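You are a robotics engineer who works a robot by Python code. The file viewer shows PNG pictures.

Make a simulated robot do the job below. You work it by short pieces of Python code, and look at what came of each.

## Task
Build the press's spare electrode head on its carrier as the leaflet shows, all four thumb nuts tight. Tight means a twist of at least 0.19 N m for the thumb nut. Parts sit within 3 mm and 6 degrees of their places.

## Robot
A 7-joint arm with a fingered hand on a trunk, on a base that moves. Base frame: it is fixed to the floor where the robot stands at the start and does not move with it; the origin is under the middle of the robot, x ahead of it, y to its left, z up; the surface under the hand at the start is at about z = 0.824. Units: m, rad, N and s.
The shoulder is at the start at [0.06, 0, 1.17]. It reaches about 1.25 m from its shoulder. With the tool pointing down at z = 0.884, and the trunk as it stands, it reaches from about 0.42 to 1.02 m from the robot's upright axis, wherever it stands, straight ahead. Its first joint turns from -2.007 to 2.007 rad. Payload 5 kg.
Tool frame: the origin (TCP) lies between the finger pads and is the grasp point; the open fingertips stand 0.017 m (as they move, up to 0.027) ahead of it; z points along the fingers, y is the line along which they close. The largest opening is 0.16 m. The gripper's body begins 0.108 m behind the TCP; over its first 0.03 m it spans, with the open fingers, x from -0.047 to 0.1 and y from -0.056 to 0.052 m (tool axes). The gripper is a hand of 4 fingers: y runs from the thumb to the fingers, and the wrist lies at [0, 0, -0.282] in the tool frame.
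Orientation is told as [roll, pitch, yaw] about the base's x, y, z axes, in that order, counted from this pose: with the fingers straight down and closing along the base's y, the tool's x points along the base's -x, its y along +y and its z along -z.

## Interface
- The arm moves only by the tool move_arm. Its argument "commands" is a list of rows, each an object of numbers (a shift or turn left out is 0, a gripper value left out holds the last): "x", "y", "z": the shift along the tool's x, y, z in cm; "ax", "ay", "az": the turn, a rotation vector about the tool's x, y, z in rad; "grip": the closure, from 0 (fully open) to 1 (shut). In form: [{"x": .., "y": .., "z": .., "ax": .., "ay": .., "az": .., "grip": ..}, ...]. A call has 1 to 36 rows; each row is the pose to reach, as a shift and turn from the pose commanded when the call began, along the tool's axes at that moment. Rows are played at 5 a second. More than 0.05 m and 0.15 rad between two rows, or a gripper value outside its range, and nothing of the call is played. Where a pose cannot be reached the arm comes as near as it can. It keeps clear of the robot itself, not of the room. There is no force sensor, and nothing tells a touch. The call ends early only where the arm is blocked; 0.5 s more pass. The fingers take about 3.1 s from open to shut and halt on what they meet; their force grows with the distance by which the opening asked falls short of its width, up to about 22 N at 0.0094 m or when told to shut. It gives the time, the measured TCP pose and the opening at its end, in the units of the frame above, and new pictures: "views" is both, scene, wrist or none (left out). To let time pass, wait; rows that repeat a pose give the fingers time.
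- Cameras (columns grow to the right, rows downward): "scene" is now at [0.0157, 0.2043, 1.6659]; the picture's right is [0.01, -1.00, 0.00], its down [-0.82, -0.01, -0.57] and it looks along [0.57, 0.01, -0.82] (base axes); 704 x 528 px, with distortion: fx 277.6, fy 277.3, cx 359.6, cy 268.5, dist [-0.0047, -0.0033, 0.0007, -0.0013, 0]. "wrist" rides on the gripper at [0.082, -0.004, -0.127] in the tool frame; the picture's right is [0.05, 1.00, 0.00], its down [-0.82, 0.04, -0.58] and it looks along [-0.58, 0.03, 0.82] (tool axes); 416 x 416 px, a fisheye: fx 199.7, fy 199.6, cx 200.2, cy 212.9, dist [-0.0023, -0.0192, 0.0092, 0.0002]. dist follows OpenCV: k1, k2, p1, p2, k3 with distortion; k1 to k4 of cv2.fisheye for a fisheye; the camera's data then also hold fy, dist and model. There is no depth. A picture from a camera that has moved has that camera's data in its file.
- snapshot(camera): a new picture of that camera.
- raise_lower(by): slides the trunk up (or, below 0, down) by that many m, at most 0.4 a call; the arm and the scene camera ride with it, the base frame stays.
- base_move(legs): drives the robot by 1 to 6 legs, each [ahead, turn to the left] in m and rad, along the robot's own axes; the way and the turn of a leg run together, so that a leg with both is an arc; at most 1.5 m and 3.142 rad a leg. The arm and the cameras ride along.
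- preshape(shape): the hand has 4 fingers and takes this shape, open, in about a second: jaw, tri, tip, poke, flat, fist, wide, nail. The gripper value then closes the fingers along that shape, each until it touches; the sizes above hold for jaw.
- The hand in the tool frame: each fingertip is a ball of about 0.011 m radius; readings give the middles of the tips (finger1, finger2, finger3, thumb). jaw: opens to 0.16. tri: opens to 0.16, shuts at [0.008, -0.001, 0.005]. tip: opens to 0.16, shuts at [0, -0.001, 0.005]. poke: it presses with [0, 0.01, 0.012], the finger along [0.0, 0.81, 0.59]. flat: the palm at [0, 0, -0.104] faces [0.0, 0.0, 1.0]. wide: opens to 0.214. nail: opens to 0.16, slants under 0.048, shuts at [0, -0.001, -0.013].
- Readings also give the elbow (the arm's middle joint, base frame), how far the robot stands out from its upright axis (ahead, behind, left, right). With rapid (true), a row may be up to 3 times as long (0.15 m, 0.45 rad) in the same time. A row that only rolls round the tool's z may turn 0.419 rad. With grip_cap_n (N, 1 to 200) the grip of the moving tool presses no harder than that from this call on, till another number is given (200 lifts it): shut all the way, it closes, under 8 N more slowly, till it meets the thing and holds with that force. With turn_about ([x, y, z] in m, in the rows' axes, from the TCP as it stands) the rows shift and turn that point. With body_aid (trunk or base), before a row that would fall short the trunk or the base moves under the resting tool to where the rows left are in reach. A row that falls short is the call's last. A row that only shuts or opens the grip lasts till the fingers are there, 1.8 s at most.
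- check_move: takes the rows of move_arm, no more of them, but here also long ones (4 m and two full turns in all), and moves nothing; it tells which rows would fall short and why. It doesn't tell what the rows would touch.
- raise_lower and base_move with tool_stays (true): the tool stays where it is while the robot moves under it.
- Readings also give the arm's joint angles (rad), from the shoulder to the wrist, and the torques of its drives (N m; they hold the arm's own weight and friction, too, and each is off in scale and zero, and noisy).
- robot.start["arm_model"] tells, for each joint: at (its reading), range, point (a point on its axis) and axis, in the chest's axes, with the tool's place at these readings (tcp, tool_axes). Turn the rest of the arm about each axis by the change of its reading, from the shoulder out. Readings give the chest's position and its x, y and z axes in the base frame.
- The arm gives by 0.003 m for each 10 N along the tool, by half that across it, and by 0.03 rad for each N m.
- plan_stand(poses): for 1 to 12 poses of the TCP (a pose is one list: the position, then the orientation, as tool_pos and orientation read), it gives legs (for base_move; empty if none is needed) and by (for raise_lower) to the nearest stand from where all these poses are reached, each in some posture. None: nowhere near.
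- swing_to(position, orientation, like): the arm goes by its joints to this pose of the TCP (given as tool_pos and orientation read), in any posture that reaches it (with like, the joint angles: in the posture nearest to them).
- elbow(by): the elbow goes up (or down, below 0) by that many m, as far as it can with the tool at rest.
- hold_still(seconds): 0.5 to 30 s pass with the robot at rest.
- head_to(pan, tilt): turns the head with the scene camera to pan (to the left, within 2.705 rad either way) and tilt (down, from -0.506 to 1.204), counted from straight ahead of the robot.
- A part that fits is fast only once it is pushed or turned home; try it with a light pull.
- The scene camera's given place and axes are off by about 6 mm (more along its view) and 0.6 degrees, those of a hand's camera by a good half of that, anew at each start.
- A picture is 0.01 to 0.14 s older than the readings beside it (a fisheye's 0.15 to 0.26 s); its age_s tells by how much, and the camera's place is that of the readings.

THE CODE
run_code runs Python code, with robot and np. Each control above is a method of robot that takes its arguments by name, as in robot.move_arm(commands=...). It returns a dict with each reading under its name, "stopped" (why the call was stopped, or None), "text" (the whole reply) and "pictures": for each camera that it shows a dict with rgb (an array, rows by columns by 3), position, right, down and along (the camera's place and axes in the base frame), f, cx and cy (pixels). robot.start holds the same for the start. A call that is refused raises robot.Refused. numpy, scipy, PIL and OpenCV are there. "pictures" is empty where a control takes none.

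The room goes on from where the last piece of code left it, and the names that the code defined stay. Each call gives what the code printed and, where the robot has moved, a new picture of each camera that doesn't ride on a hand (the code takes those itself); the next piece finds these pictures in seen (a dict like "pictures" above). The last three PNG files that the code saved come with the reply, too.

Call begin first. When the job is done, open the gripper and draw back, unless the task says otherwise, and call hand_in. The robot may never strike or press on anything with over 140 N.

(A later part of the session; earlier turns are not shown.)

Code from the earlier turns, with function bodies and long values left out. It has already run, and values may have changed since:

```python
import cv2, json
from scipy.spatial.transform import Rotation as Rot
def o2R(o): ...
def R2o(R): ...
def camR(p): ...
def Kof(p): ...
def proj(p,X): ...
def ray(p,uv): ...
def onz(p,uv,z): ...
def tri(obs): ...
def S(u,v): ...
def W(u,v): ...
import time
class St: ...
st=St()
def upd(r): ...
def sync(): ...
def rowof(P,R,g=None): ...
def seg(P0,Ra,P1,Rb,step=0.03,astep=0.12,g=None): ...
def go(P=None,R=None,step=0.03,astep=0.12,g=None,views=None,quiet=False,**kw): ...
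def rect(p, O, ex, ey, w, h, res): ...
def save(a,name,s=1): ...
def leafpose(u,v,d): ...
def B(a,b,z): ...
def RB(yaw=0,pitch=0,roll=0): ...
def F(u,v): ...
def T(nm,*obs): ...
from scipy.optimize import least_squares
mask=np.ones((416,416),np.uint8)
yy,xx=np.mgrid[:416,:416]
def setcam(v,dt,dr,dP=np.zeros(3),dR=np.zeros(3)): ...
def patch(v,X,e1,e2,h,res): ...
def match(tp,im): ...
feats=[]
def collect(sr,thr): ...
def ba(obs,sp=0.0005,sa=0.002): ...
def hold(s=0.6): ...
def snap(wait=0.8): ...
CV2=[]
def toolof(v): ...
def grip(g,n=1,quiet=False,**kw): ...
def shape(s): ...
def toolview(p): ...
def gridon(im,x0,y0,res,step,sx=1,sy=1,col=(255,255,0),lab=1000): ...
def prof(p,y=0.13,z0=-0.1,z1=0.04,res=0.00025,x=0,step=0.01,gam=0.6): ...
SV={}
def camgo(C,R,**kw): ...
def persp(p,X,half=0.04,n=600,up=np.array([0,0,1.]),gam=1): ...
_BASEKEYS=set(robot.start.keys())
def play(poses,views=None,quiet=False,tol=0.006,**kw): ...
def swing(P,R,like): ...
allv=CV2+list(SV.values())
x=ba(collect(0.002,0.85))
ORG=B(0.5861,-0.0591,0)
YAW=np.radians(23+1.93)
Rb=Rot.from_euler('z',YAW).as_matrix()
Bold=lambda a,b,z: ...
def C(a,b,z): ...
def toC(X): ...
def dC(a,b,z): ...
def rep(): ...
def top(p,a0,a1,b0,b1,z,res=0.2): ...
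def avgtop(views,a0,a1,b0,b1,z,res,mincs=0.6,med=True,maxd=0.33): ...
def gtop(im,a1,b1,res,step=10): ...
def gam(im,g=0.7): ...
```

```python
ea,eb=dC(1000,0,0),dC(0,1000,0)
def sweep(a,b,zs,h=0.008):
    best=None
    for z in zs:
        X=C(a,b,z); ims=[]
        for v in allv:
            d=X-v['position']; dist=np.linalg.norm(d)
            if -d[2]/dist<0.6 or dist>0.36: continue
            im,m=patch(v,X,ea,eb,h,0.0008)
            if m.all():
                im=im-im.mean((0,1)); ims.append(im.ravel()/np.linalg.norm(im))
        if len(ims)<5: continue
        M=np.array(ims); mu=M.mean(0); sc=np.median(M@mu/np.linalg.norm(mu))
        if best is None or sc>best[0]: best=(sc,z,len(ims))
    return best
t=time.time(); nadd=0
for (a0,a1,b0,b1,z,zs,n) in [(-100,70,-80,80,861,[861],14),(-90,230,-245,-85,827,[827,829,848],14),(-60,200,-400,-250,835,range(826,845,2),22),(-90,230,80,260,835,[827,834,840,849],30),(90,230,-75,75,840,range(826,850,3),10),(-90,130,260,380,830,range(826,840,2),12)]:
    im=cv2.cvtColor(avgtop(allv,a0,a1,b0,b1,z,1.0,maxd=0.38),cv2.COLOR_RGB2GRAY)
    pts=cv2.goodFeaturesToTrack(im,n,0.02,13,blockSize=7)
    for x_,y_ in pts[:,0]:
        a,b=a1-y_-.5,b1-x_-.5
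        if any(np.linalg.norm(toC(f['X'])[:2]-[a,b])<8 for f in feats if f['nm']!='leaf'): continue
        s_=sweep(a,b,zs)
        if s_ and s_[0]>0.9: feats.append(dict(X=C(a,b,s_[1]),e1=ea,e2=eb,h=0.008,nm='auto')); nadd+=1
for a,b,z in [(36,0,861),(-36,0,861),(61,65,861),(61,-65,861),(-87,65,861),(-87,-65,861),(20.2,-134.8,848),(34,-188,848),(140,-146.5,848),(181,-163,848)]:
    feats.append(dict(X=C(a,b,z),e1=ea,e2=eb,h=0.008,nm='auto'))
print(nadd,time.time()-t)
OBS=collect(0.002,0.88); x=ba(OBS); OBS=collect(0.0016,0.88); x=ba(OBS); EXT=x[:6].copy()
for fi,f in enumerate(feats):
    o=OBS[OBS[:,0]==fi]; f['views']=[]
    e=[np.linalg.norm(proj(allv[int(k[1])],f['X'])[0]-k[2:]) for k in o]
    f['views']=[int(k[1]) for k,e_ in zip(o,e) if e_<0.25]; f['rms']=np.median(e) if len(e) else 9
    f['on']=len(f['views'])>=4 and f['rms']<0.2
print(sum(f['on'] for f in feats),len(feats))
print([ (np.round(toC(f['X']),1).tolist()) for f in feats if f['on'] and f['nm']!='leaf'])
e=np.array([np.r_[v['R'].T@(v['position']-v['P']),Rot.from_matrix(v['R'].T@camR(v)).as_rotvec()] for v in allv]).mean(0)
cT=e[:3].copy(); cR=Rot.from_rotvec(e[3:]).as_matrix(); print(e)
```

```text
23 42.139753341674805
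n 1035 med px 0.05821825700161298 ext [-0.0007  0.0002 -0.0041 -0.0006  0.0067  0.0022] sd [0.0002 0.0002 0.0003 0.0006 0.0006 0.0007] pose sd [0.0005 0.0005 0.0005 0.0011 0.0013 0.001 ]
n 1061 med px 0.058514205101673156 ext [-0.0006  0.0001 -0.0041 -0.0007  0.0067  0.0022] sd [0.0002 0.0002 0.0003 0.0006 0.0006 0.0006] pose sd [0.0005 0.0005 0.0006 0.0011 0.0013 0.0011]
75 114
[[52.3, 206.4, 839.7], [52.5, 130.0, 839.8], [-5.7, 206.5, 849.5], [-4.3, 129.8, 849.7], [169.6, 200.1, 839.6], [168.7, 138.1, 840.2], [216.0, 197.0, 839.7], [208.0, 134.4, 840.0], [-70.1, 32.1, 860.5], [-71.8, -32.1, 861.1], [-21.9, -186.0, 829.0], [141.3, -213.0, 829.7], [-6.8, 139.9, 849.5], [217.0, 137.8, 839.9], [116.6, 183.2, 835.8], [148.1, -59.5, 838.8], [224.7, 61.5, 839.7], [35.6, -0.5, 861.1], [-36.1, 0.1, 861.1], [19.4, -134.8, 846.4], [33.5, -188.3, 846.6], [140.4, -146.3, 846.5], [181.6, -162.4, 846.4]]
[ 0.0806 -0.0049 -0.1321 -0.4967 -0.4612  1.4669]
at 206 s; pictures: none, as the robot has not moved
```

```python
def handspheres(gap,shp='tip'):
    # tool frame, mm: list of (x,y,z,r,name)
    S=[]
    def chain(pts,rs,nm):
        for (p0,p1,r0,r1) in zip(pts[:-1],pts[1:],rs[:-1],rs[1:]):
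            for t in np.linspace(0,1,8): S.append((*(np.array(p0)*(1-t)+np.array(p1)*t),r0*(1-t)+r1*t,nm))
    a1=np.radians(np.interp(gap,[10,40,160],[45,36,5])); a2=np.radians(np.interp(gap,[10,40,160],[24,21,-5]))
    act={'tip':[0],'tri':[0,30],'jaw':[-30,0,30]}[shp]
    for x_ in (-30,0,30):
        if x_ in act:
            t=np.array([x_,gap/2+10.3,6]); d=t+28.5*np.array([0,np.sin(a1),-np.cos(a1)]); p=d+40*np.array([0,np.sin(a2),-np.cos(a2)])
            chain([t,d,p,(x_,40,-115)],[11,12,13,14],'f%d'%x_)
        else: chain([(x_,124,-14),(x_,105,-35),(x_,78,-66),(x_,40,-115)],[11,12,13,14],'i%d'%x_)
    t=np.array([0,-gap/2-12.3,4]); b1=a1-np.radians(13); b2=a2+np.radians(9)
    d=t+25*np.array([0,-np.sin(b1),-np.cos(b1)]); p=d+43*np.array([0,-np.sin(b2),-np.cos(b2)])
    chain([t,d,p,(0,-38,-115)],[11.5,13,14,15],'th')
    for x_ in(-25,0,25):
        for y_ in (-30,0,30): S.append((x_,y_,-135,28,'palm')); S.append((x_,y_,-170,28,'palm'))
    S.append((85,-4,-140,22,'cam'))
    return np.array([s[:4] for s in S],float),[s[4] for s in S]
def handmask(gap,shp):
    S,nm=handspheres(gap,shp); m=np.ones((416,416),np.uint8); tv=toolview(allv[0])
    for s,n in zip(S,nm):
        if n in('cam','palm'): continue
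        X=s[:3]/1000; uv=proj(tv,X)[0]; r=200*np.arcsin(min(1,(s[3]+2)/1000/np.linalg.norm(X-cT)))
        cv2.circle(m,(int(uv[0]),int(uv[1])),int(r+2),0,-1)
    m[305:]=0; m[np.hypot(xx-200,yy-213)>212]=0; m[:3]=0;m[:,:3]=0;m[:,-3:]=0
    return m
mask_open=mask.copy()
def patch(v,X,e1,e2,h,res):
    n=int(round(2*h/res))+1; t=(np.arange(n)-(n-1)/2)*res
    gx,gy=np.meshgrid(t,t); uv=proj(v,X+gx.reshape(-1,1)*e1+gy.reshape(-1,1)*e2).astype(np.float32).reshape(n,n,2)
    m=cv2.remap(v.get('mask',mask_open),uv[...,0],uv[...,1],cv2.INTER_NEAREST)
    return cv2.remap(v['rgb'],uv[...,0],uv[...,1],cv2.INTER_CUBIC).astype(np.float32),m
def localize(v,verbose=True):
    pos1=v['position'].copy(); R1=camR(v)
    def setp(d):
        v['position']=pos1+d[:3]; v['right'],v['down'],v['along']=(Rot.from_rotvec(d[3:]).as_matrix()@R1).T
    d=np.zeros(6); n_in=0; sd=np.zeros(3)
    for sr in (0.0028,0.0012):
        Xs=[];us=[]
        for f in feats:
            if not f['on']: continue
            n=np.cross(f['e1'],f['e2']); dd=f['X']-v['position']; dist=np.linalg.norm(dd)
            if abs(dd@n)/dist<0.45 or dist>0.5: continue
            uv=proj(v,f['X'])[0]
            if not(5<uv[0]<410 and 5<uv[1]<310) or not v['mask'][int(uv[1]),int(uv[0])]: continue
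            im,m=patch(v,f['X'],f['e1'],f['e2'],f['h']+sr,0.0004)
            if m.mean()<0.97: continue
            def sc(vi):
                e=f['X']-allv[vi]['position']; l=np.linalg.norm(e); return np.arccos(min(1,e@dd/l/dist))+0.8*l
            tp,_=patch(allv[min(f['views'],key=sc)],f['X'],f['e1'],f['e2'],f['h'],0.0004)
            mm=match(tp,im)
            if mm is not None and mm[2]>0.85:
                Xs.append(f['X']); us.append(proj(v,f['X']+f['e1']*mm[0]*.0004+f['e2']*mm[1]*.0004)[0])
        if len(Xs)<3: break
        Xs=np.array(Xs);us=np.array(us)
        def fun(d):
            setp(d); r=(proj(v,Xs)-us).ravel()/0.13
            return np.r_[np.sign(r)*np.sqrt(4*np.log1p(r*r/4)),d[:3]/0.0006,d[3:]/0.0014]
        s=least_squares(fun,d,x_scale=1e-3,diff_step=None); d=s.x; setp(d); n_in=len(Xs)
        res=np.median(np.abs(proj(v,Xs)-us))
    P,R=toolof(v); v['Pt']=P; v['Rt']=R
    if verbose: print('loc n=%d res %.2f'%(n_in,res if n_in else 0),'TCP',np.round(toC(P),2),'-cmd',np.round((P-v['Pc'])@Rb*1000,2),'rot-cmd',np.round(Rot.from_matrix(R@v['Rc'].T).as_rotvec()@Rb*1000,1))
    return v
def look(wait=0.8,verbose=True):
    v=snap(wait); v['gap']=st.r['finger_gap']*1000; shp=st.r['shape'] if st.r['shape'] in('tip','tri','jaw') else 'tip'
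    v['mask']=handmask(v['gap'],shp); LOG.append(v); return localize(v,verbose)
LOG=[]
# obstacles, C frame mm
OB={}
def box(nm,a0,a1,b0,b1,z0,z1): OB[nm]=('box',np.array([a0,b0,z0]),np.array([a1,b1,z1]))
def cyl(nm,a,b,r,z0,z1): OB[nm]=('cyl',np.array([a,b]),r,z0,z1)
def caps(nm,pts,r): OB[nm]=('cap',np.array(pts,float),r)
def sdf(o,X):
    if o[0]=='box':
        q=np.maximum(o[1]-X,X-o[2]); return np.linalg.norm(np.maximum(q,0),axis=1)+np.minimum(q.max(1),0)
    if o[0]=='cyl':
        q=np.stack([np.linalg.norm(X[:,:2]-o[1],axis=1)-o[2],np.maximum(o[3]-X[:,2],X[:,2]-o[4])],1); return np.linalg.norm(np.maximum(q,0),axis=1)+np.minimum(q.max(1),0)
    if o[0]=='cap':
        ds=[]
        for p0,p1 in zip(o[1][:-1],o[1][1:]):
            t=np.clip((X-p0)@(p1-p0)/((p1-p0)@(p1-p0)),0,1); ds.append(np.linalg.norm(X-p0-t[:,None]*(p1-p0),axis=1)-o[2])
        return np.min(ds,0)
    if o[0]=='plane': return (X-o[1])@o[2]
box('table',-100,400,-900,900,700,826.5); box('carrier',-87,61,-65,65,826,861)
STUD=dict(FL=(-30,31),FR=(-30,-31),RL=(30,31),RR=(30,-31))
for k,(a,b) in STUD.items(): cyl('stud'+k,a,b,3,861,906)
SL=[(-72.5,-111.7),(-72.5,-150),(-72.5,-188.3),(-72.5,-226.5)]
for k,(a,b) in enumerate(SL): cyl('sl%d'%k,a,b,5,826,851)
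NUT=[(20.2,-134.8),(34,-188),(140,-146.5),(181,-163)]
for k,(a,b) in enumerate(NUT): cyl('nut%d'%k,a,b,12.7,826,846.5)
cyl('lug0',-37,-196,4,826,843); cyl('lug1',158,-214,4,826,843)
caps('e0',[(-22,-127,830),(-41,-141,830),(-41,-141,850),(-54,-151,873)],4.5); caps('e1',[(74,-193,830),(84,-169,830),(84,-169,850),(91,-155,873)],4.5)
cyl('red',200,-126,7,826,861); cyl('blue',200,-207,7,826,861)
box('barrier',109,115,-36,37,826,875); box('tray',148,232,-66,66,826,846)
box('plR',30,137,109,150,834,840); box('plL',30,136,186,226,834,840); box('blR',-86,18,111,149,834,850); box('blL',-86,18,188,226,834,850)
box('stN',161,178,128,208,834,840); box('stF',205,224,126,206,834,840)
box('lenses',-45,190,-450,-255,826,842); box('temples',50,170,285,420,826,960)
Lf=np.array([f['X'] for f in feats if f['nm']=='leaf' and f['on']]); Lc=toC(Lf); u_,s_,vt=np.linalg.svd(Lc-Lc.mean(0)); n_=vt[2]*np.sign(vt[2][2]); OB['leaflet']=('plane',Lc.mean(0),n_); print(Lc.mean(0),n_,s_)
def clear(Pc,R,gap,shp='tip',skip=(),n=3):
    S,nm=handspheres(gap,shp); X=np.array(Pc)+S[:,:3]@(Rb.T@R).T; out=[]
    for k,o in OB.items():
        if k in skip: continue
        d=sdf(o,X)-S[:,3]; i=d.argmin(); out.append((round(float(d[i]),1),k,nm[i]))
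    return sorted(out)[:n]
def RB(yaw=0,pitch=0,roll=0): return o2R([roll,pitch,YAW+yaw])
rad=np.radians
for k in range(4):
    print('sleeve',k)
    for y_ in range(-90,181,30): print('  ',y_,clear((*SL[k],851),RB(rad(y_)),20,skip=['sl%d'%j for j in range(k+1)]+['table'],n=2))
for k in STUD:
    print(k,[(y_,clear((*STUD[k],885),RB(rad(y_)),20,skip=['stud'+k,'carrier'],n=1)) for y_ in (0,30,60,90)])
```

```text
[310.8351  -9.5172 940.4133] [-0.8657  0.0025  0.5006] [739.5884 516.3964   1.3883]
sleeve 0
   -90 [(6.2, 'carrier', 'i30'), (13.8, 'e0', 'f0')]
   -60 [(-7.0, 'carrier', 'i30'), (-1.5, 'studRR', 'i30')]
   -30 [(-7.0, 'carrier', 'i-30'), (3.8, 'sl1', 'th')]
   0 [(-7.0, 'carrier', 'i-30'), (-4.2, 'sl1', 'th')]
   30 [(-11.1, 'e0', 'th'), (2.6, 'carrier', 'f0')]
   60 [(0.7, 'e0', 'th'), (16.8, 'sl1', 'th')]
   90 [(13.6, 'e0', 'th'), (27.3, 'sl1', 'f0')]
   120 [(17.2, 'sl1', 'f0'), (17.5, 'carrier', 'th')]
   150 [(3.6, 'sl1', 'f0'), (5.6, 'carrier', 'th')]
   180 [(-5.7, 'sl1', 'f0'), (1.6, 'carrier', 'th')]
sleeve 1
   -90 [(-9.3, 'e0', 'f0'), (8.6, 'nut1', 'i-30')]
   -60 [(-7.6, 'e0', 'f0'), (-7.0, 'carrier', 'i30')]
   -30 [(-7.0, 'carrier', 'i-30'), (-6.7, 'studFR', 'i30')]
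   0 [(-7.0, 'carrier', 'i-30'), (-4.2, 'sl2', 'th')]
   30 [(3.8, 'sl2', 'th'), (10.0, 'carrier', 'i-30')]
   60 [(1.2, 'e0', 'th'), (16.8, 'sl2', 'th')]
   90 [(-11.1, 'e0', 'th'), (27.3, 'sl2', 'f0')]
   120 [(-8.1, 'e0', 'th'), (17.2, 'sl2', 'f0')]
   150 [(3.6, 'sl2', 'f0'), (5.8, 'e0', 'th')]
   180 [(-5.7, 'sl2', 'f0'), (12.0, 'lenses', 'i30')]
sleeve 2
   -90 [(0.4, 'lug0', 'f0'), (17.6, 'nut1', 'i30')]
   -60 [(7.1, 'e0', 'f0'), (10.2, 'lug0', 'f0')]
   -30 [(-14.2, 'e0', 'f0'), (-6.9, 'carrier', 'i30')]
   0 [(-7.0, 'carrier', 'i-30'), (-4.3, 'sl3', 'th')]
   30 [(3.7, 'sl3', 'th'), (10.4, 'carrier', 'i-30')]
   60 [(1.7, 'lug0', 'th'), (16.7, 'sl3', 'th')]
   90 [(0.4, 'lug0', 'th'), (23.3, 'e0', 'th')]
   120 [(5.6, 'e0', 'th'), (9.7, 'lug0', 'th')]
   150 [(-12.8, 'e0', 'th'), (3.5, 'sl3', 'f0')]
   180 [(-5.8, 'sl3', 'f0'), (0.9, 'e0', 'th')]
sleeve 3
   -90 [(8.7, 'nut1', 'i30'), (12.0, 'lenses', 'i-30')]
   -60 [(7.5, 'nut0', 'i30'), (7.7, 'lug0', 'f0')]
   -30 [(7.5, 'nut0', 'i-30'), (9.8, 'lug0', 'f0')]
   0 [(16.1, 'e0', 'i-30'), (17.1, 'lenses', 'th')]
   30 [(7.4, 'lenses', 'th'), (32.5, 'lug0', 'f0')]
   60 [(7.8, 'lenses', 'th'), (29.4, 'lug0', 'th')]
   90 [(17.7, 'lug0', 'th'), (17.9, 'lenses', 'th')]
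   120 [(8.8, 'lug0', 'th'), (29.3, 'lenses', 'th')]
   150 [(10.6, 'lug0', 'th'), (20.5, 'e0', 'th')]
   180 [(12.0, 'lenses', 'i30'), (19.5, 'e0', 'th')]
FL [(0, [(6.0, 'studFR', 'th')]), (30, [(18.1, 'studFR', 'th')]), (60, [(16.6, 'studRL', 'th')]), (90, [(4.4, 'studRL', 'th')])]
FR [(0, [(3.6, 'studFL', 'f0')]), (30, [(17.6, 'studFL', 'f0')]), (60, [(16.6, 'studRR', 'th')]), (90, [(4.4, 'studRR', 'th')])]
RL [(0, [(6.0, 'studRR', 'th')]), (30, [(18.1, 'studRR', 'th')]), (60, [(16.2, 'studFL', 'f0')]), (90, [(1.7, 'studFL', 'f0')])]
RR [(0, [(3.6, 'studRL', 'f0')]), (30, [(12.5, 'studFL', 'i30')]), (60, [(12.4, 'studFL', 'i-30')]), (90, [(1.7, 'studFR', 'f0')])]
at 206 s; pictures: none, as the robot has not moved
```

```python
class Crop:
    # undistorted crop of view v about world point X; half width in mm at that point
    def __init__(s,v,X,half=25,n=600,g=0.8,up=None):
        s.v=v; d=X-v['position']; s.D=np.linalg.norm(d); d=d/s.D
        upv=np.array(v['down']) if up is None else np.array(up,float)
        e1=np.cross(d,upv); e1/=np.linalg.norm(e1); e2=np.cross(d,e1); s.d,s.e1,s.e2,s.X,s.h,s.n=d,e1,e2,X,half/1000,n
        s.im=gam(rect(v,X-s.h*e1-s.h*e2,e1,e2,2*s.h*1.00001,2*s.h*1.00001,2*s.h/n),g); s.raw=s.im.copy()
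    def px(s,Y):
        Y=np.atleast_2d(Y)-s.v['position']; t=s.D/(Y@s.d); return np.stack([(Y@s.e1)*t,(Y@s.e2)*t],1)*s.n/2/s.h+s.n/2-.5
    def uv(s,u,w): return proj(s.v,s.X+((u+.5)/s.n*2-1)*s.h*s.e1+((w+.5)/s.n*2-1)*s.h*s.e2)[0]
    def line(s,Y,col=(0,255,255),closed=False):
        cv2.polylines(s.im,[np.round(s.px(np.array(Y))*16).astype(np.int32)],closed,col,1,cv2.LINE_AA,4); return s
    def circ(s,X,r,col=(0,255,255),ax=(0,0,1.)):
        return s.line(circle(X,r,ax),col,True)
    def cyl(s,X0,X1,r,col=(0,255,255)):
        ax=X1-X0; s.circ(X0,r,col,ax); s.circ(X1,r,col,ax); e=np.cross(ax,X0-s.v['position']); e*=r/1000/np.linalg.norm(e)
        s.line([X0+e,X1+e],col); s.line([X0-e,X1-e],col); return s
def circle(X,r,ax=(0,0,1.),n=48):
    ax=np.array(ax,float); ax/=np.linalg.norm(ax); e1=np.cross(ax,[1,0.01,0]); e1/=np.linalg.norm(e1); e2=np.cross(ax,e1)
    t=np.arange(n)*2*np.pi/n; return X+r/1000*(np.cos(t)[:,None]*e1+np.sin(t)[:,None]*e2)
def tile(ims,cols):
    ims=list(ims)
    while len(ims)%cols: ims.append(np.zeros_like(ims[0]))
    return np.vstack([np.hstack(ims[i:i+cols]) for i in range(0,len(ims),cols)])
ims=[]
for v in (SV['e'],SV['d'],SV['i']):
    for k,(a,b) in STUD.items():
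        c=Crop(v,C(a,b,888),27,400,up=(0,0,1)); c.circ(C(a,b,861),2.5); c.circ(C(a,b,906),2.5); ims.append(c.im)
save(tile(ims,4),'a.png')
ims=[]
for a,b in SL:
    c=Crop(SV['d'],C(a,b,840),16,400,up=(0,0,1)); c.circ(C(a,b,851),5).circ(C(a,b,851),3.3).circ(C(a,b,826.5),5); ims.append(c.im)
save(tile(ims,4),'b.png')
```

```text
at 206 s; pictures: a.png, b.png
```

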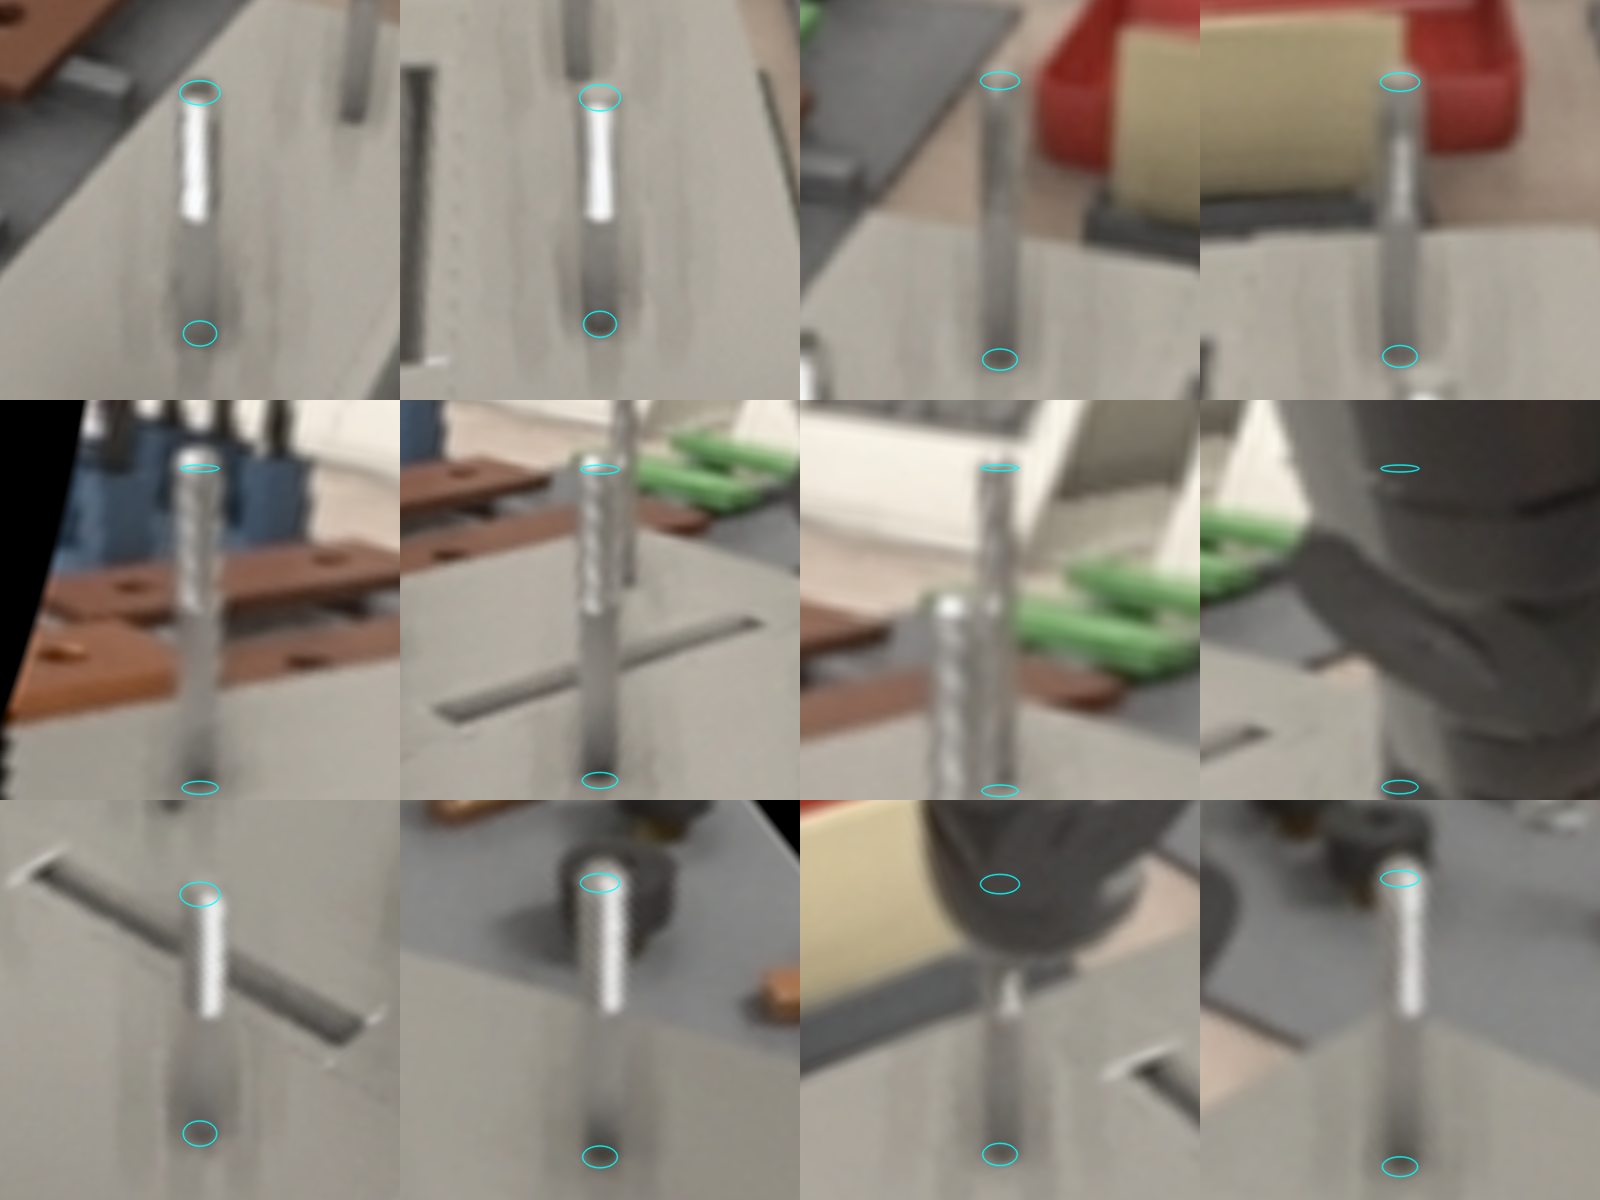

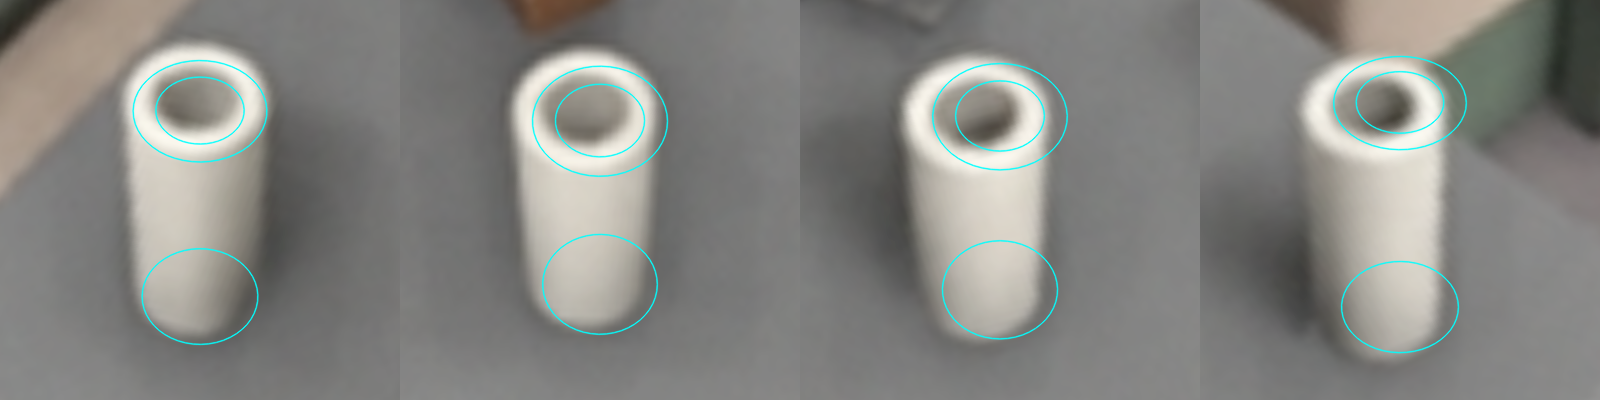

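```python
def symcenter(im,res,rmax,sr=2.0):
    g=im.astype(np.float32).mean(2); n=g.shape[0]; c=(n-1)/2; k=int(rmax/res)
    yy_,xx_=np.mgrid[-k:k+1,-k:k+1]; rr=np.hypot(xx_,yy_); m=rr<=k; ri=np.round(rr[m]).astype(int)
    def cost(d):
        p=cv2.getRectSubPix(g,(2*k+1,2*k+1),(c+d[0],c+d[1]))[m]; mu=np.bincount(ri,p)/np.bincount(ri)
        return ((p-mu[ri])**2).mean()/p.var()
    from scipy.optimize import minimize
    s_=int(sr/res); best=min(((cost((i,j)),i,j) for i in range(-s_,s_+1,3) for j in range(-s_,s_+1,3)))
    r=minimize(cost,best[1:],method='Nelder-Mead',options=dict(initial_simplex=np.array(best[1:])+np.array([[0,0],[2,0],[0,2.]]),xatol=.02))
    return -r.x[1]*res,-r.x[0]*res,r.fun
def center(views,a,b,z,rmax,sr=2.0,**kw):
    h=rmax+sr+1; im=avgtop(views,a-h,a+h,b-h,b+h,z,0.1,med=False,**kw); da,db,f=symcenter(im,0.1,rmax,sr); return np.round([a+da,b+db,f],2)
for k,(a,b) in enumerate(SL):
    print([center(allv,a,b,z,5.5,3,maxd=0.28) for z in (850.5,851.5)])
for k,(a,b) in enumerate(NUT): print(center(allv,a,b,846.5,6,2,maxd=0.28))
for b in (31,-31): print(center(allv,-73,b,861,6.5,maxd=0.28))
for k,(a,b) in STUD.items(): print(k,center(allv,a,b,861,5,maxd=0.33)); cyl('stud'+k,a,b,3,861,908)
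for y_ in (-135,-120,-105,-95): print(y_,clear((*SL[0],851),RB(rad(y_)),20,skip=['sl0','table']))
```

```text
[array([ -71.79, -110.81,    0.01]), array([ -71.88, -110.68,    0.01])]
[array([ -71.59, -148.75,    0.02]), array([ -71.69, -148.53,    0.02])]
[array([ -71.46, -186.66,    0.03]), array([ -71.78, -186.47,    0.03])]
[array([ -71.42, -224.79,    0.04]), array([ -71.77, -224.3 ,    0.02])]
[  19.92 -135.39    0.01]
[  33.82 -188.69    0.01]
[ 140.59 -147.38    0.01]
[ 181.49 -164.08    0.04]
[-73.3   30.71   0.02]
[-73.11 -31.1    0.  ]
FL [-30.45  31.38   0.21]
FR [-30.61 -31.09   0.12]
RL [30.59 31.1   0.14]
RR [ 30.41 -31.1    0.17]
-135 [(-8.0, 'e0', 'f0'), (7.5, 'nut1', 'i30'), (10.8, 'sl1', 'f0')]
-120 [(-0.9, 'e0', 'f0'), (8.3, 'nut1', 'i-30'), (16.0, 'nut0', 'i30')]
-105 [(6.4, 'e0', 'f0'), (7.8, 'nut1', 'i-30'), (22.1, 'nut0', 'i30')]
-95 [(11.4, 'e0', 'f0'), (16.7, 'nut0', 'i-30'), (16.9, 'carrier', 'i30')]
at 206 s; pictures: none, as the robot has not moved
```

```python
SL=[(-71.8,-110.7),(-71.7,-148.6),(-71.7,-186.5),(-71.6,-224.5)]
NUT=[(19.9,-135.4),(33.8,-188.7),(140.6,-147.4),(181.5,-164)]
for k,(a,b) in enumerate(SL): cyl('sl%d'%k,a,b,5,826,851)
Q=np.array([0,-1,5.])
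def at(a,b,z,R,q=None):
    q=Q if q is None else np.array(q,float); return C(a,b,z)-R@q/1000
def G(gap): return float(np.clip(1-gap/160,0,1))
def setgap(gap,n=2,**kw):
    play([(st.P,st.R,G(gap))]*n,quiet=True,**kw); print('gap',st.r['finger_gap'],st.r['fingertips'])
def servo(P,R,tol=0.25,its=4,w=(1,1,0.5),verbose=True,first=True,step=0.01):
    # bring the true TCP (by pictures) to P,R
    if first: go(P,R,step=step,quiet=True)
    for i in range(its):
        v=look(verbose=False); e=(P-v['Pt'])@Rb*1000; er=Rot.from_matrix(R@v['Rt'].T).as_rotvec()
        if verbose: print(' servo',i,'err',np.round(e,2),'mrad',np.round(er@Rb*1000,1))
        if np.abs(e*np.array(w)).max()<tol or i==its-1 or np.abs(e).max()>5: break
        go(st.P+dC(*e)*0.9,st.R,quiet=True)
    return v
shape('tip'); setgap(22,3)
R=RB(rad(-95))
go(at(*SL[0],960,R),R)
go(at(*SL[0],875,R),R,step=0.02)
v=servo(at(*SL[0],868,R),R); print(st.r['joint angles'])
look()
im=v['rgb'].copy(); im[v['mask']==0]=im[v['mask']==0]*0.6+np.array([80,0,0])
c=Crop(v,C(*SL[0],850),35,832); c.cyl(C(*SL[0],826.5),C(*SL[0],851),5.25)
save(np.hstack([cv2.resize(im[::-1,::-1],None,fx=2,fy=2),c.im]),'a.png')
```

```text
('tip', 0.1596, [[0.0296, 0.1222, -0.0115], [-0.0002, 0.0902, 0.0066], [-0.0299, 0.1224, -0.0125], [0.0002, -0.0926, 0.0036]])
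gap 0.0232 [[0.0303, 0.1256, -0.0148], [0.0006, 0.0212, 0.0064], [-0.0297, 0.1247, -0.0145], [-0.0001, -0.0233, 0.0039]]
t 213.4 C [ -71.  -111.5  964.7] yaw -1.659 err mm [-0.2 -0.7 -0.3] mrad [ 1. -5. -1.] gap 0.0233
t 214.9 C [ -71.4 -113.   878.7] yaw -1.658 err mm [-0.6 -2.2 -1.3] mrad [-2.  0. -0.] gap 0.0233
 servo 0 err [-0.17  0.46  0.83] mrad [ 1.7  0.4 -0.3]
 servo 1 err [-0.17  0.43 -0.11] mrad [ 1.1 -0.  -0.2]
 servo 2 err [-0.76 -0.46 -1.27] mrad [ 1.2 -0.9 -0.8]
 servo 3 err [-0.41  0.34 -0.03] mrad [ 1.3 -0.1 -0.4]
[-0.281, 0.552, -0.218, 2.265, 0.332, 0.353, -0.569]
loc n=4 res 0.09 TCP [ -70.36 -111.12  872.98] -cmd [ 1.44 -0.72  0.48] rot-cmd [-1.3  0.1  0.4]
at 221 s; pictures: scene, a.png
```

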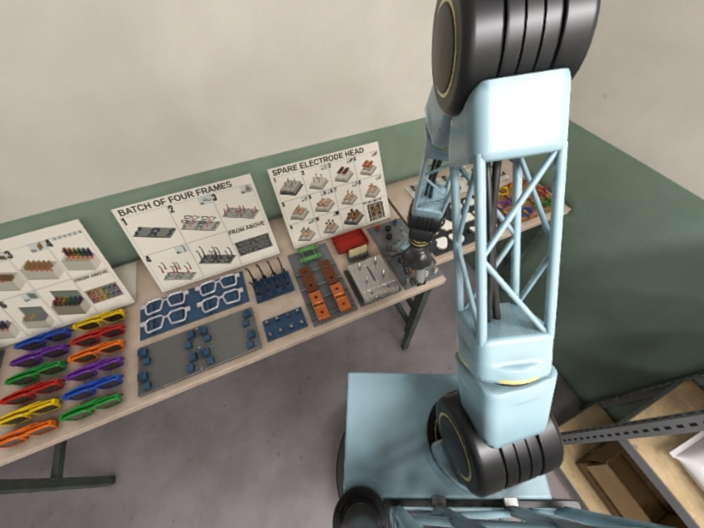

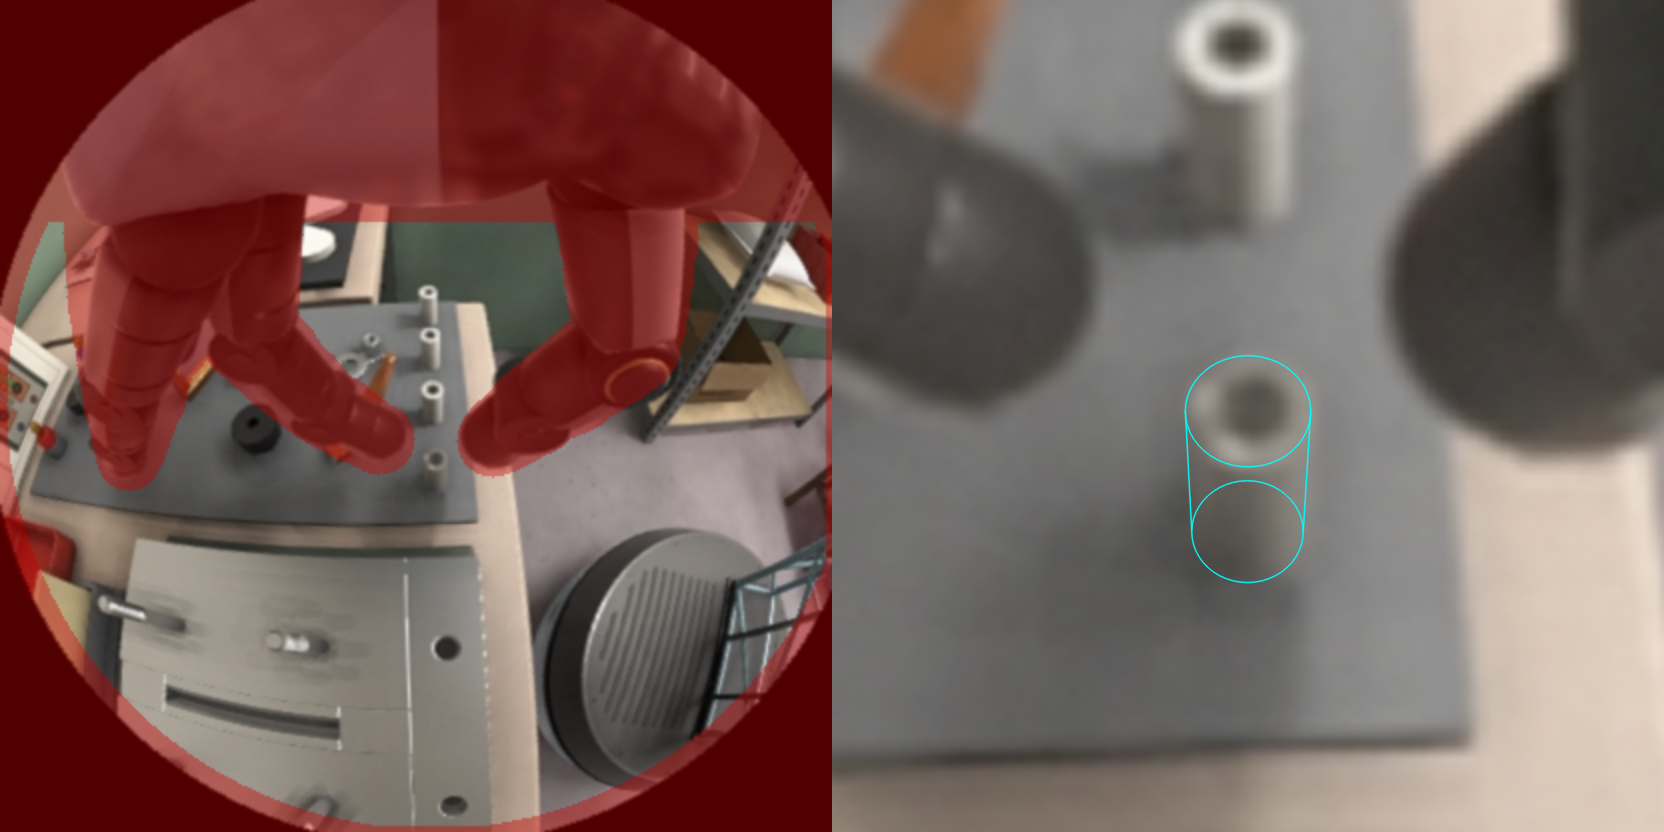

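```python
def imf(v):
    if 'f32' not in v: v['f32']=v['rgb'].astype(np.float32)
    return v['f32']
def findedges(v,X,T,rng=2.0,thr=3.0,usemask=True,chan=None,sign=0):
    uv=proj(v,X); t=proj(v,X+T*1e-4)-uv; t/=np.linalg.norm(t,axis=1)[:,None]+1e-12; nrm=np.stack([-t[:,1],t[:,0]],1)
    s=np.arange(-rng-0.75,rng+0.751,0.25); pr=0
    for o in(-0.7,0,0.7):
        p=(uv[:,None]+nrm[:,None]*s[None,:,None]+t[:,None]*o).astype(np.float32)
        pr=pr+cv2.remap(imf(v),p[...,0],p[...,1],cv2.INTER_CUBIC)/3
    d=(pr[:,4:]-pr[:,:-4])
    if chan is None: g=np.sqrt((d**2).mean(2))
    else:
        g=d@np.array(chan,float); g=np.abs(g) if np.all(sign==0) else g*np.reshape(sign,(-1,1))
    ss=s[2:-2]
    ism=(g[:,1:-1]>=g[:,:-2])&(g[:,1:-1]>g[:,2:]); sc=g[:,1:-1]*ism*np.exp(-ss[1:-1]**2/(2*(rng*0.8)**2)); i=sc.argmax(1)+1; r=np.arange(len(X))
    g0,g1,g2=g[r,i-1],g[r,i],g[r,i+1]; off=ss[i]+0.25*0.5*(g0-g2)/(g0-2*g1+g2-1e-9)
    ok=(sc.max(1)>0)&(g1>thr)&(uv>4).all(1)&(uv<411).all(1)
    ui=np.clip(np.round(uv).astype(int),0,415)
    if usemask: ok&=v.get('mask',mask_open)[ui[:,1],ui[:,0]]>0
    return uv+nrm*np.where(ok,off,0)[:,None],nrm,ok,g1
def linepts(p0,p1,ds=3.):
    p0=np.array(p0,float);p1=np.array(p1,float); L=np.linalg.norm(p1-p0); n=max(2,int(L/ds)); t=np.linspace(0,1,n)[:,None]
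    return p0+(p1-p0)*t,np.tile((p1-p0)/L,(n,1))
def circpts(c,r,n=20,a0=0,a1=360):
    t=np.radians(a0+(a1-a0)*(np.arange(n)+.5)/n); return np.array(c,float)+r*np.c_[np.cos(t),np.sin(t),0*t],np.c_[-np.sin(t),np.cos(t),0*t]
def Cn(Xc): return ORG+np.array(Xc)@Rb.T/1000
ED={}
def addline(nm,p0,p1,ds=4): ED[nm]=dict(kind='l',p=np.r_[p0,p1].astype(float),ds=ds,on=True)
def addcirc(nm,c,r,n=14): ED[nm]=dict(kind='c',p=np.r_[c,r].astype(float),n=n,on=True)
def edpts(e,p=None):
    p=e['p'] if p is None else p
    if e['kind']=='l':
        if 'n' not in e: e['n']=max(2,int(np.linalg.norm(p[3:]-p[:3])/e['ds']))
        t=np.linspace(0,1,e['n'])[:,None]; d=p[3:]-p[:3]; X,T=p[:3]+d*t,np.tile(d/np.linalg.norm(d),(e['n'],1))
    else: X,T=circpts(p[:3],p[3],e['n'])
    return Cn(X),T@Rb.T
addline('cL',(-83,65,861),(58,65,861)); addline('cR',(-83,-65,861),(58,-65,861)); addline('cF',(-86,-61,861),(-86,61,861))
addline('cB1',(62,12,861),(62,62,861)); addline('cB2',(62,-12,861),(62,-62,861))
addcirc('hL',(-73.2,31,861),4.5); addcirc('hR',(-73.2,-31,861),4.5)
addline('slotL',(-33,4.2,861),(33,4.2,861)); addline('slotR',(-33,-4.2,861),(33,-4.2,861))
save(gtop(gam(avgtop(allv,-110,240,-330,260,826.5,0.4,maxd=0.45,mincs=0.7)),240,260,0.4,20),'a.png')
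```

```text
at 221 s; pictures: a.png
```

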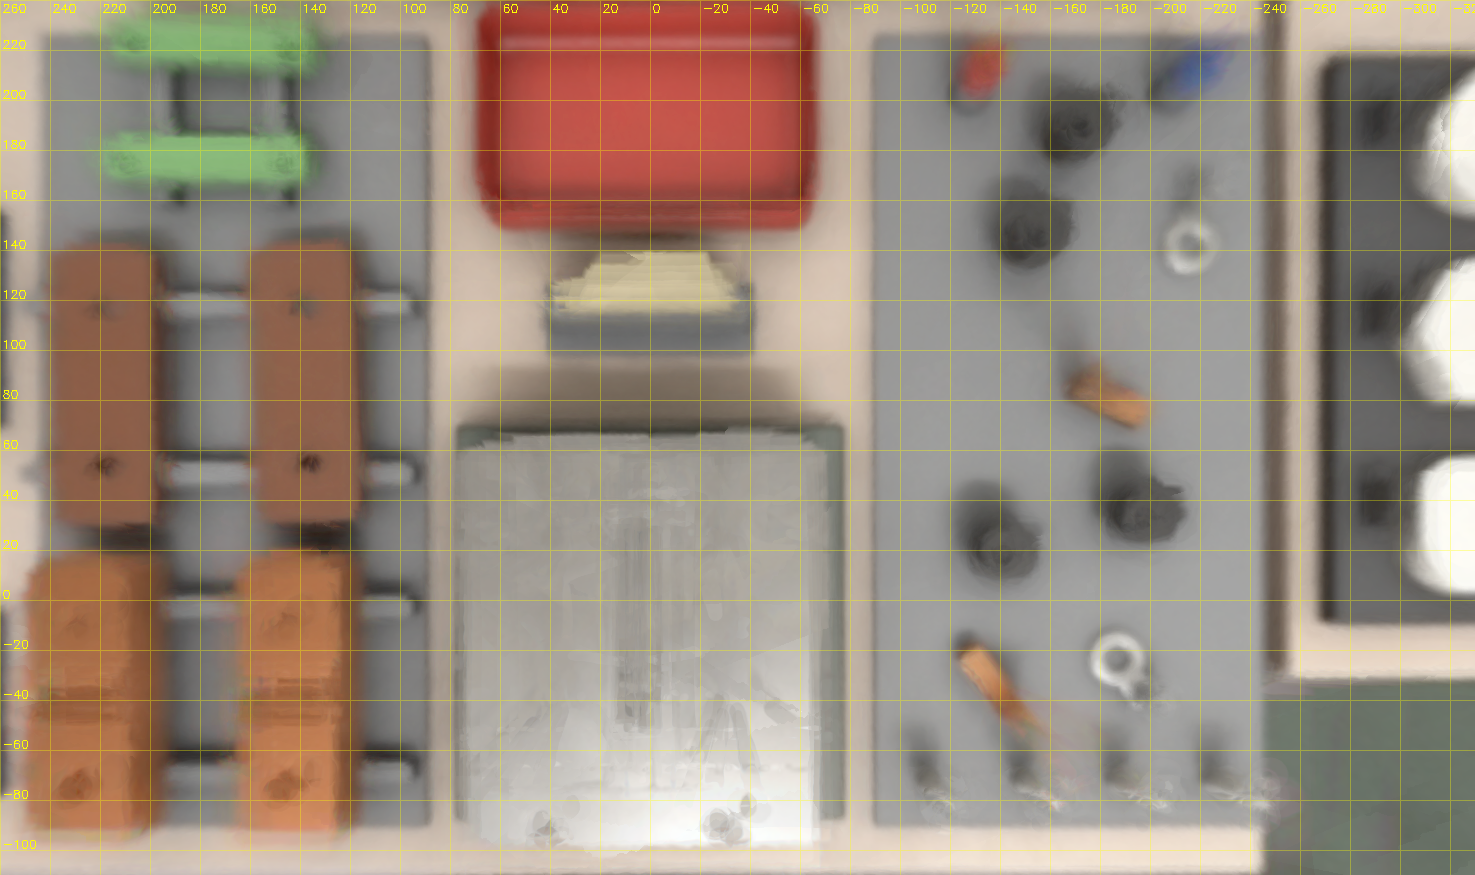

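```python
addline('mR_l',(-86,-89.5,826.5),(222,-89.5,826.5),6); addline('mR_f',(-90.5,-94,826.5),(-90.5,-238,826.5),5); addline('mR_b',(226,-94,826.5),(226,-238,826.5),6); addline('mR_r',(-86,-243,826.5),(-40,-243,826.5),6)
addline('mL_r',(-86,88.5,826.5),(222,88.5,826.5),6); addline('mL_f',(-90.5,92,826.5),(-90.5,240,826.5),5); addline('mL_l',(-86,244,826.5),(222,244,826.5),6); addline('mL_b',(226,92,826.5),(226,128,826.5),6)
addline('k_l',(-5,-268,826.5),(212,-268,826.5),8); addline('k_f',(-9.5,-272,826.5),(-9.5,-360,826.5),8)
addline('base_r',(-84,-77.5,830),(66,-77.5,830),6); addline('base_l',(-84,77.5,830),(66,77.5,830),6)
ED.pop('mR_r')
def fitedge(nm,views,rng=2.0):
    e=ED[nm]; p0=e['p'].copy()
    if e['kind']=='l':
        d=p0[3:]-p0[:3]; n=np.cross([0,0,1],d); n/=np.linalg.norm(n); M=np.array([np.r_[n,0,0,0],np.r_[0,0,0,n],[0,0,1,0,0,1]]).T
    else: M=np.eye(4)
    obs=[]; X,T=edpts(e)
    for v in views:
        d=X-v['position']; dist=np.linalg.norm(d,axis=1); u,nr,ok,g=findedges(v,X,T,rng,thr=5); ok&=(dist<0.36)&(-d[:,2]/dist>0.4)
        if ok.sum()>3: obs.append((v,u,nr,ok))
    def fun(q):
        X,T=edpts(e,p0+M@q); return np.concatenate([((proj(v,X)-u)*nr).sum(1)[ok] for v,u,nr,ok in obs])
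    s=least_squares(fun,np.zeros(M.shape[1]),loss='cauchy',f_scale=0.2,diff_step=None,x_scale=1); e['p']=p0+M@s.x; e['sd']=1.48*np.median(np.abs(s.fun)); return e
for nm in ED:
    fitedge(nm,allv,2.5); e=fitedge(nm,allv,1.5); print(nm,np.round(e['p'],2),'sd px %.2f'%e['sd'])
```

```text
cL [-83.    64.59 861.2   58.    64.94 861.2 ] sd px 0.28
cR [-83.   -64.86 861.74  58.   -64.93 861.74] sd px 0.21
cF [-85.85 -61.   862.35 -85.73  61.   862.35] sd px 0.27
cB1 [ 62.27  12.   860.92  62.18  62.   860.92] sd px 0.25
cB2 [ 62.22 -12.   861.28  62.08 -62.   861.28] sd px 0.25
hL [-73.21  30.81 861.27   4.12] sd px 0.18
hR [-73.02 -31.03 861.69   4.12] sd px 0.16
slotL [-33.     3.89 861.24  33.     3.98 861.24] sd px 0.34
slotR [-33.    -4.35 861.36  33.    -4.18 861.36] sd px 0.35
mR_l [-86.   -89.14 824.06 222.   -89.06 824.06] sd px 0.26
mR_f [ -91.52  -94.    825.47  -91.14 -238.    825.47] sd px 0.18
mR_b [ 227.45  -94.    825.59  227.35 -238.    825.59] sd px 0.17
mL_r [-86.    89.49 822.28 222.    89.52 822.28] sd px 0.19
mL_f [-91.57  92.   825.62 -92.   240.   825.62] sd px 0.18
mL_l [-86.   246.1  824.67 222.   245.96 824.67] sd px 0.18
mL_b [228.19  92.   824.18 228.24 128.   824.18] sd px 0.17
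k_l [  -5.   -269.91  822.96  212.   -270.13  822.96] sd px 0.22
k_f [ -10.35 -272.    827.92  -10.33 -360.    827.92] sd px 0.17
base_r [-84.   -77.92 829.08  66.   -77.71 829.08] sd px 0.26
base_l [-84.    78.27 826.2   66.    78.1  826.2 ] sd px 0.28
at 221 s; pictures: none, as the robot has not moved
```

```python
def localize(v,verbose=True):
    setcam(v,EXT[:3],EXT[3:6])
    pos1=v['position'].copy(); R1=camR(v)
    def setp(d):
        v['position']=pos1+d[:3]; v['right'],v['down'],v['along']=(Rot.from_rotvec(d[3:]).as_matrix()@R1).T
    d=np.zeros(6)
    EX,ET=map(np.vstack,zip(*[edpts(e) for e in ED.values() if e['on']]))
    for it,(sr,rng) in enumerate(((0.0028,2.5),(0.0012,1.25))):
        Xs=[];us=[]
        for f in feats:
            if not f['on']: continue
            n=np.cross(f['e1'],f['e2']); dd=f['X']-v['position']; dist=np.linalg.norm(dd)
            if abs(dd@n)/dist<0.45 or dist>0.5: continue
            uv=proj(v,f['X'])[0]
            if not(5<uv[0]<410 and 5<uv[1]<310) or not v['mask'][int(uv[1]),int(uv[0])]: continue
            im,m=patch(v,f['X'],f['e1'],f['e2'],f['h']+sr,0.0004)
            if m.mean()<0.97: continue
            def sc(vi):
                e=f['X']-allv[vi]['position']; l=np.linalg.norm(e); return np.arccos(min(1,e@dd/l/dist))+0.8*l
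            tp,_=patch(allv[min(f['views'],key=sc)],f['X'],f['e1'],f['e2'],f['h'],0.0004)
            mm=match(tp,im)
            if mm is not None and mm[2]>0.85:
                Xs.append(f['X']); us.append(proj(v,f['X']+f['e1']*mm[0]*.0004+f['e2']*mm[1]*.0004)[0])
        Xs=np.array(Xs).reshape(-1,3);us=np.array(us).reshape(-1,2)
        u,nr,ok,g=findedges(v,EX,ET,rng,thr=5); dd=EX-v['position']; dist=np.linalg.norm(dd,axis=1); ok&=(-dd[:,2]/dist>0.35)
        XA=np.vstack([Xs,EX[ok]]); nf=len(Xs)
        def resid(d):
            setp(d); pp=proj(v,XA); return (pp[:nf]-us).ravel(),((pp[nf:]-u[ok])*nr[ok]).sum(1)
        def fun(d):
            r1,r2=resid(d*1e-3); rb=lambda r,k: np.sign(r)*np.sqrt(k*k*np.log1p(r*r/k/k))
            return np.r_[rb(r1/0.13,2),rb(r2/0.5,0.9 if it else 1.5),d[:3]/0.6,d[3:]/1.4]
        s=least_squares(fun,d*1e3); d=s.x*1e-3; r1,r2=resid(d)
    P,R=toolof(v); v['Pt']=P; v['Rt']=R
    cov=np.linalg.inv(s.jac.T@s.jac); l=P-v['position']; Jt=np.hstack([np.eye(3),-np.cross(np.eye(3),l)]); sd=np.sqrt(np.diag(Rb.T@Jt@cov@Jt.T@Rb)); v['sd']=sd
    if verbose: print('loc n=%d/%d'%(nf,ok.sum()),'TCP',np.round(toC(P),2),'sd',np.round(sd,2),'-cmd',np.round((P-v['Pc'])@Rb*1000,2),'rot-cmd',np.round(Rot.from_matrix(R@v['Rc'].T).as_rotvec()@Rb*1000,1))
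    return v
for v in LOG: localize(v); print('     meas-cmd',np.round((v['P']-v['Pc'])@Rb*1000,2), 'cmd',np.round(toC(v['Pc']),2))
```

```text
loc n=4/260 TCP [ -70.6  -111.43  872.44] sd [0.06 0.05 0.15] -cmd [ 0.21 -0.64 -0.56] rot-cmd [-2.5 -0.8  1.5]
     meas-cmd [-2.05 -1.58 -1.3 ] cmd [ -70.8  -110.79  873.  ]
loc n=4/260 TCP [ -70.57 -111.38  873.38] sd [0.07 0.05 0.15] -cmd [ 0.39 -1.01 -0.37] rot-cmd [-1.9 -0.6  1.3]
     meas-cmd [-0.53 -1.19 -1.15] cmd [ -70.96 -110.38  873.75]
loc n=4/258 TCP [ -69.94 -110.44  874.28] sd [0.07 0.05 0.15] -cmd [ 1.17 -0.45  0.64] rot-cmd [-2.1 -0.2  1.6]
     meas-cmd [-0.3   0.48  0.55] cmd [ -71.11 -109.99  873.65]
loc n=4/258 TCP [ -70.31 -111.29  873.17] sd [0.07 0.05 0.15] -cmd [ 1.49 -0.89  0.67] rot-cmd [-2.  -0.7  1.6]
     meas-cmd [ 0.25 -0.81  1.  ] cmd [ -71.8 -110.4  872.5]
loc n=4/258 TCP [ -70.26 -111.29  873.1 ] sd [0.06 0.05 0.15] -cmd [ 1.54 -0.89  0.6 ] rot-cmd [-2.  -0.7  1.6]
     meas-cmd [ 0.25 -0.81  0.9 ] cmd [ -71.8 -110.4  872.5]
at 221 s; pictures: none, as the robot has not moved
```

```python
def descend(Pt,R,zs,verbose=True,gain=0.8,step=0.006):
    # go down through heights zs (mm above Pt), correcting sideways by the pictures; the last look is at the last height
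    v=LOG[-1]
    for z in zs:
        off=v['Pt']-v['Pc']; 
        go(Pt+np.array([0,0,z/1000])-off*np.array([1,1,0.5]),R,step=step,quiet=True)
        v=look(verbose=False); e=(v['Pt']-Pt)@Rb*1000
        if verbose: print(' z+%.1f true-aim'%z,np.round(e-[0,0,z],2),'mrad',np.round(Rot.from_matrix(v['Rt']@R.T).as_rotvec()@Rb*1000,1),'gap %.1f'%v['gap'])
    return v
def tcrop(v,q=(0,-1,12),half=25,n=500,g=0.7):
    return Crop(toolview(v),np.array(q)/1000,half,n,g)
def intool(v,X): return v['Rt'].T@(X-v['Pt'])*1000
def featoff(a,b,r=12):
    for f in feats:
        if f['nm']!='leaf' and np.linalg.norm(toC(f['X'])[:2]-[a,b])<r: f['on']=False
Pt=at(*SL[0],845,R)
v=descend(Pt,R,[12,4,0])
play([(st.P,st.R,1.0)]*3,grip_cap_n=10)
v1=look(); print(v1['tips'])
top_t=intool(v1,C(*SL[0],851)); bot_t=intool(v1,C(*SL[0],826)); print(top_t,bot_t)
go(st.P+[0,0,0.03],step=0.008)
v2=look(); print(v2['tips'])
ims=[]
for w in (v,v1,v2):
    c=tcrop(w,half=20); c.circ(top_t/1000,5.25).circ(bot_t/1000,5.25); ims.append(c.im)
save(tile(ims,3),'a.png')
```

```text
z+12.0 true-aim [-0.06  0.13  0.05] mrad [-2.6 -1.7  1.8] gap 23.3
 z+4.0 true-aim [-0.03  0.39  0.04] mrad [-0.5 -0.9  1.2] gap 23.3
 z+0.0 true-aim [0.49 0.41 0.55] mrad [-1.6 -0.5  0.7] gap 23.3
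t 226.7 C [ -71.8 -110.   850.4] yaw -1.658 err mm [0.4 0.4 0.5] mrad [-2.  0. -0.] gap 0.008
loc n=3/238 TCP [ -70.26 -110.43  851.26] sd [0.06 0.04 0.15] -cmd [ 1.99 -0.02  1.36] rot-cmd [-3.1 -3.2 -0.1]
[[ 0.0295  0.095   0.0038]
 [-0.0008  0.0132  0.0047]
 [-0.0304  0.0964  0.0027]
 [-0.0004 -0.0148  0.0039]]
[-0.4028 -1.5159  0.2534] [-0.3334 -1.6034 25.2532]
t 229.0 C [ -72.5 -109.3  880.6] yaw -1.658 err mm [-0.3  1.1  0.7] mrad [ 0.  0. -0.] gap 0.0079
loc n=5/253 TCP [ -70.74 -110.85  880.47] sd [0.07 0.06 0.16] -cmd [ 1.51 -0.43  0.57] rot-cmd [-1.9 -0.7  1.6]
[[ 0.0303  0.0936  0.0036]
 [-0.0008  0.0132  0.0047]
 [-0.0297  0.0947  0.0044]
 [-0.0004 -0.0148  0.0039]]
at 230 s; pictures: scene, a.png
```

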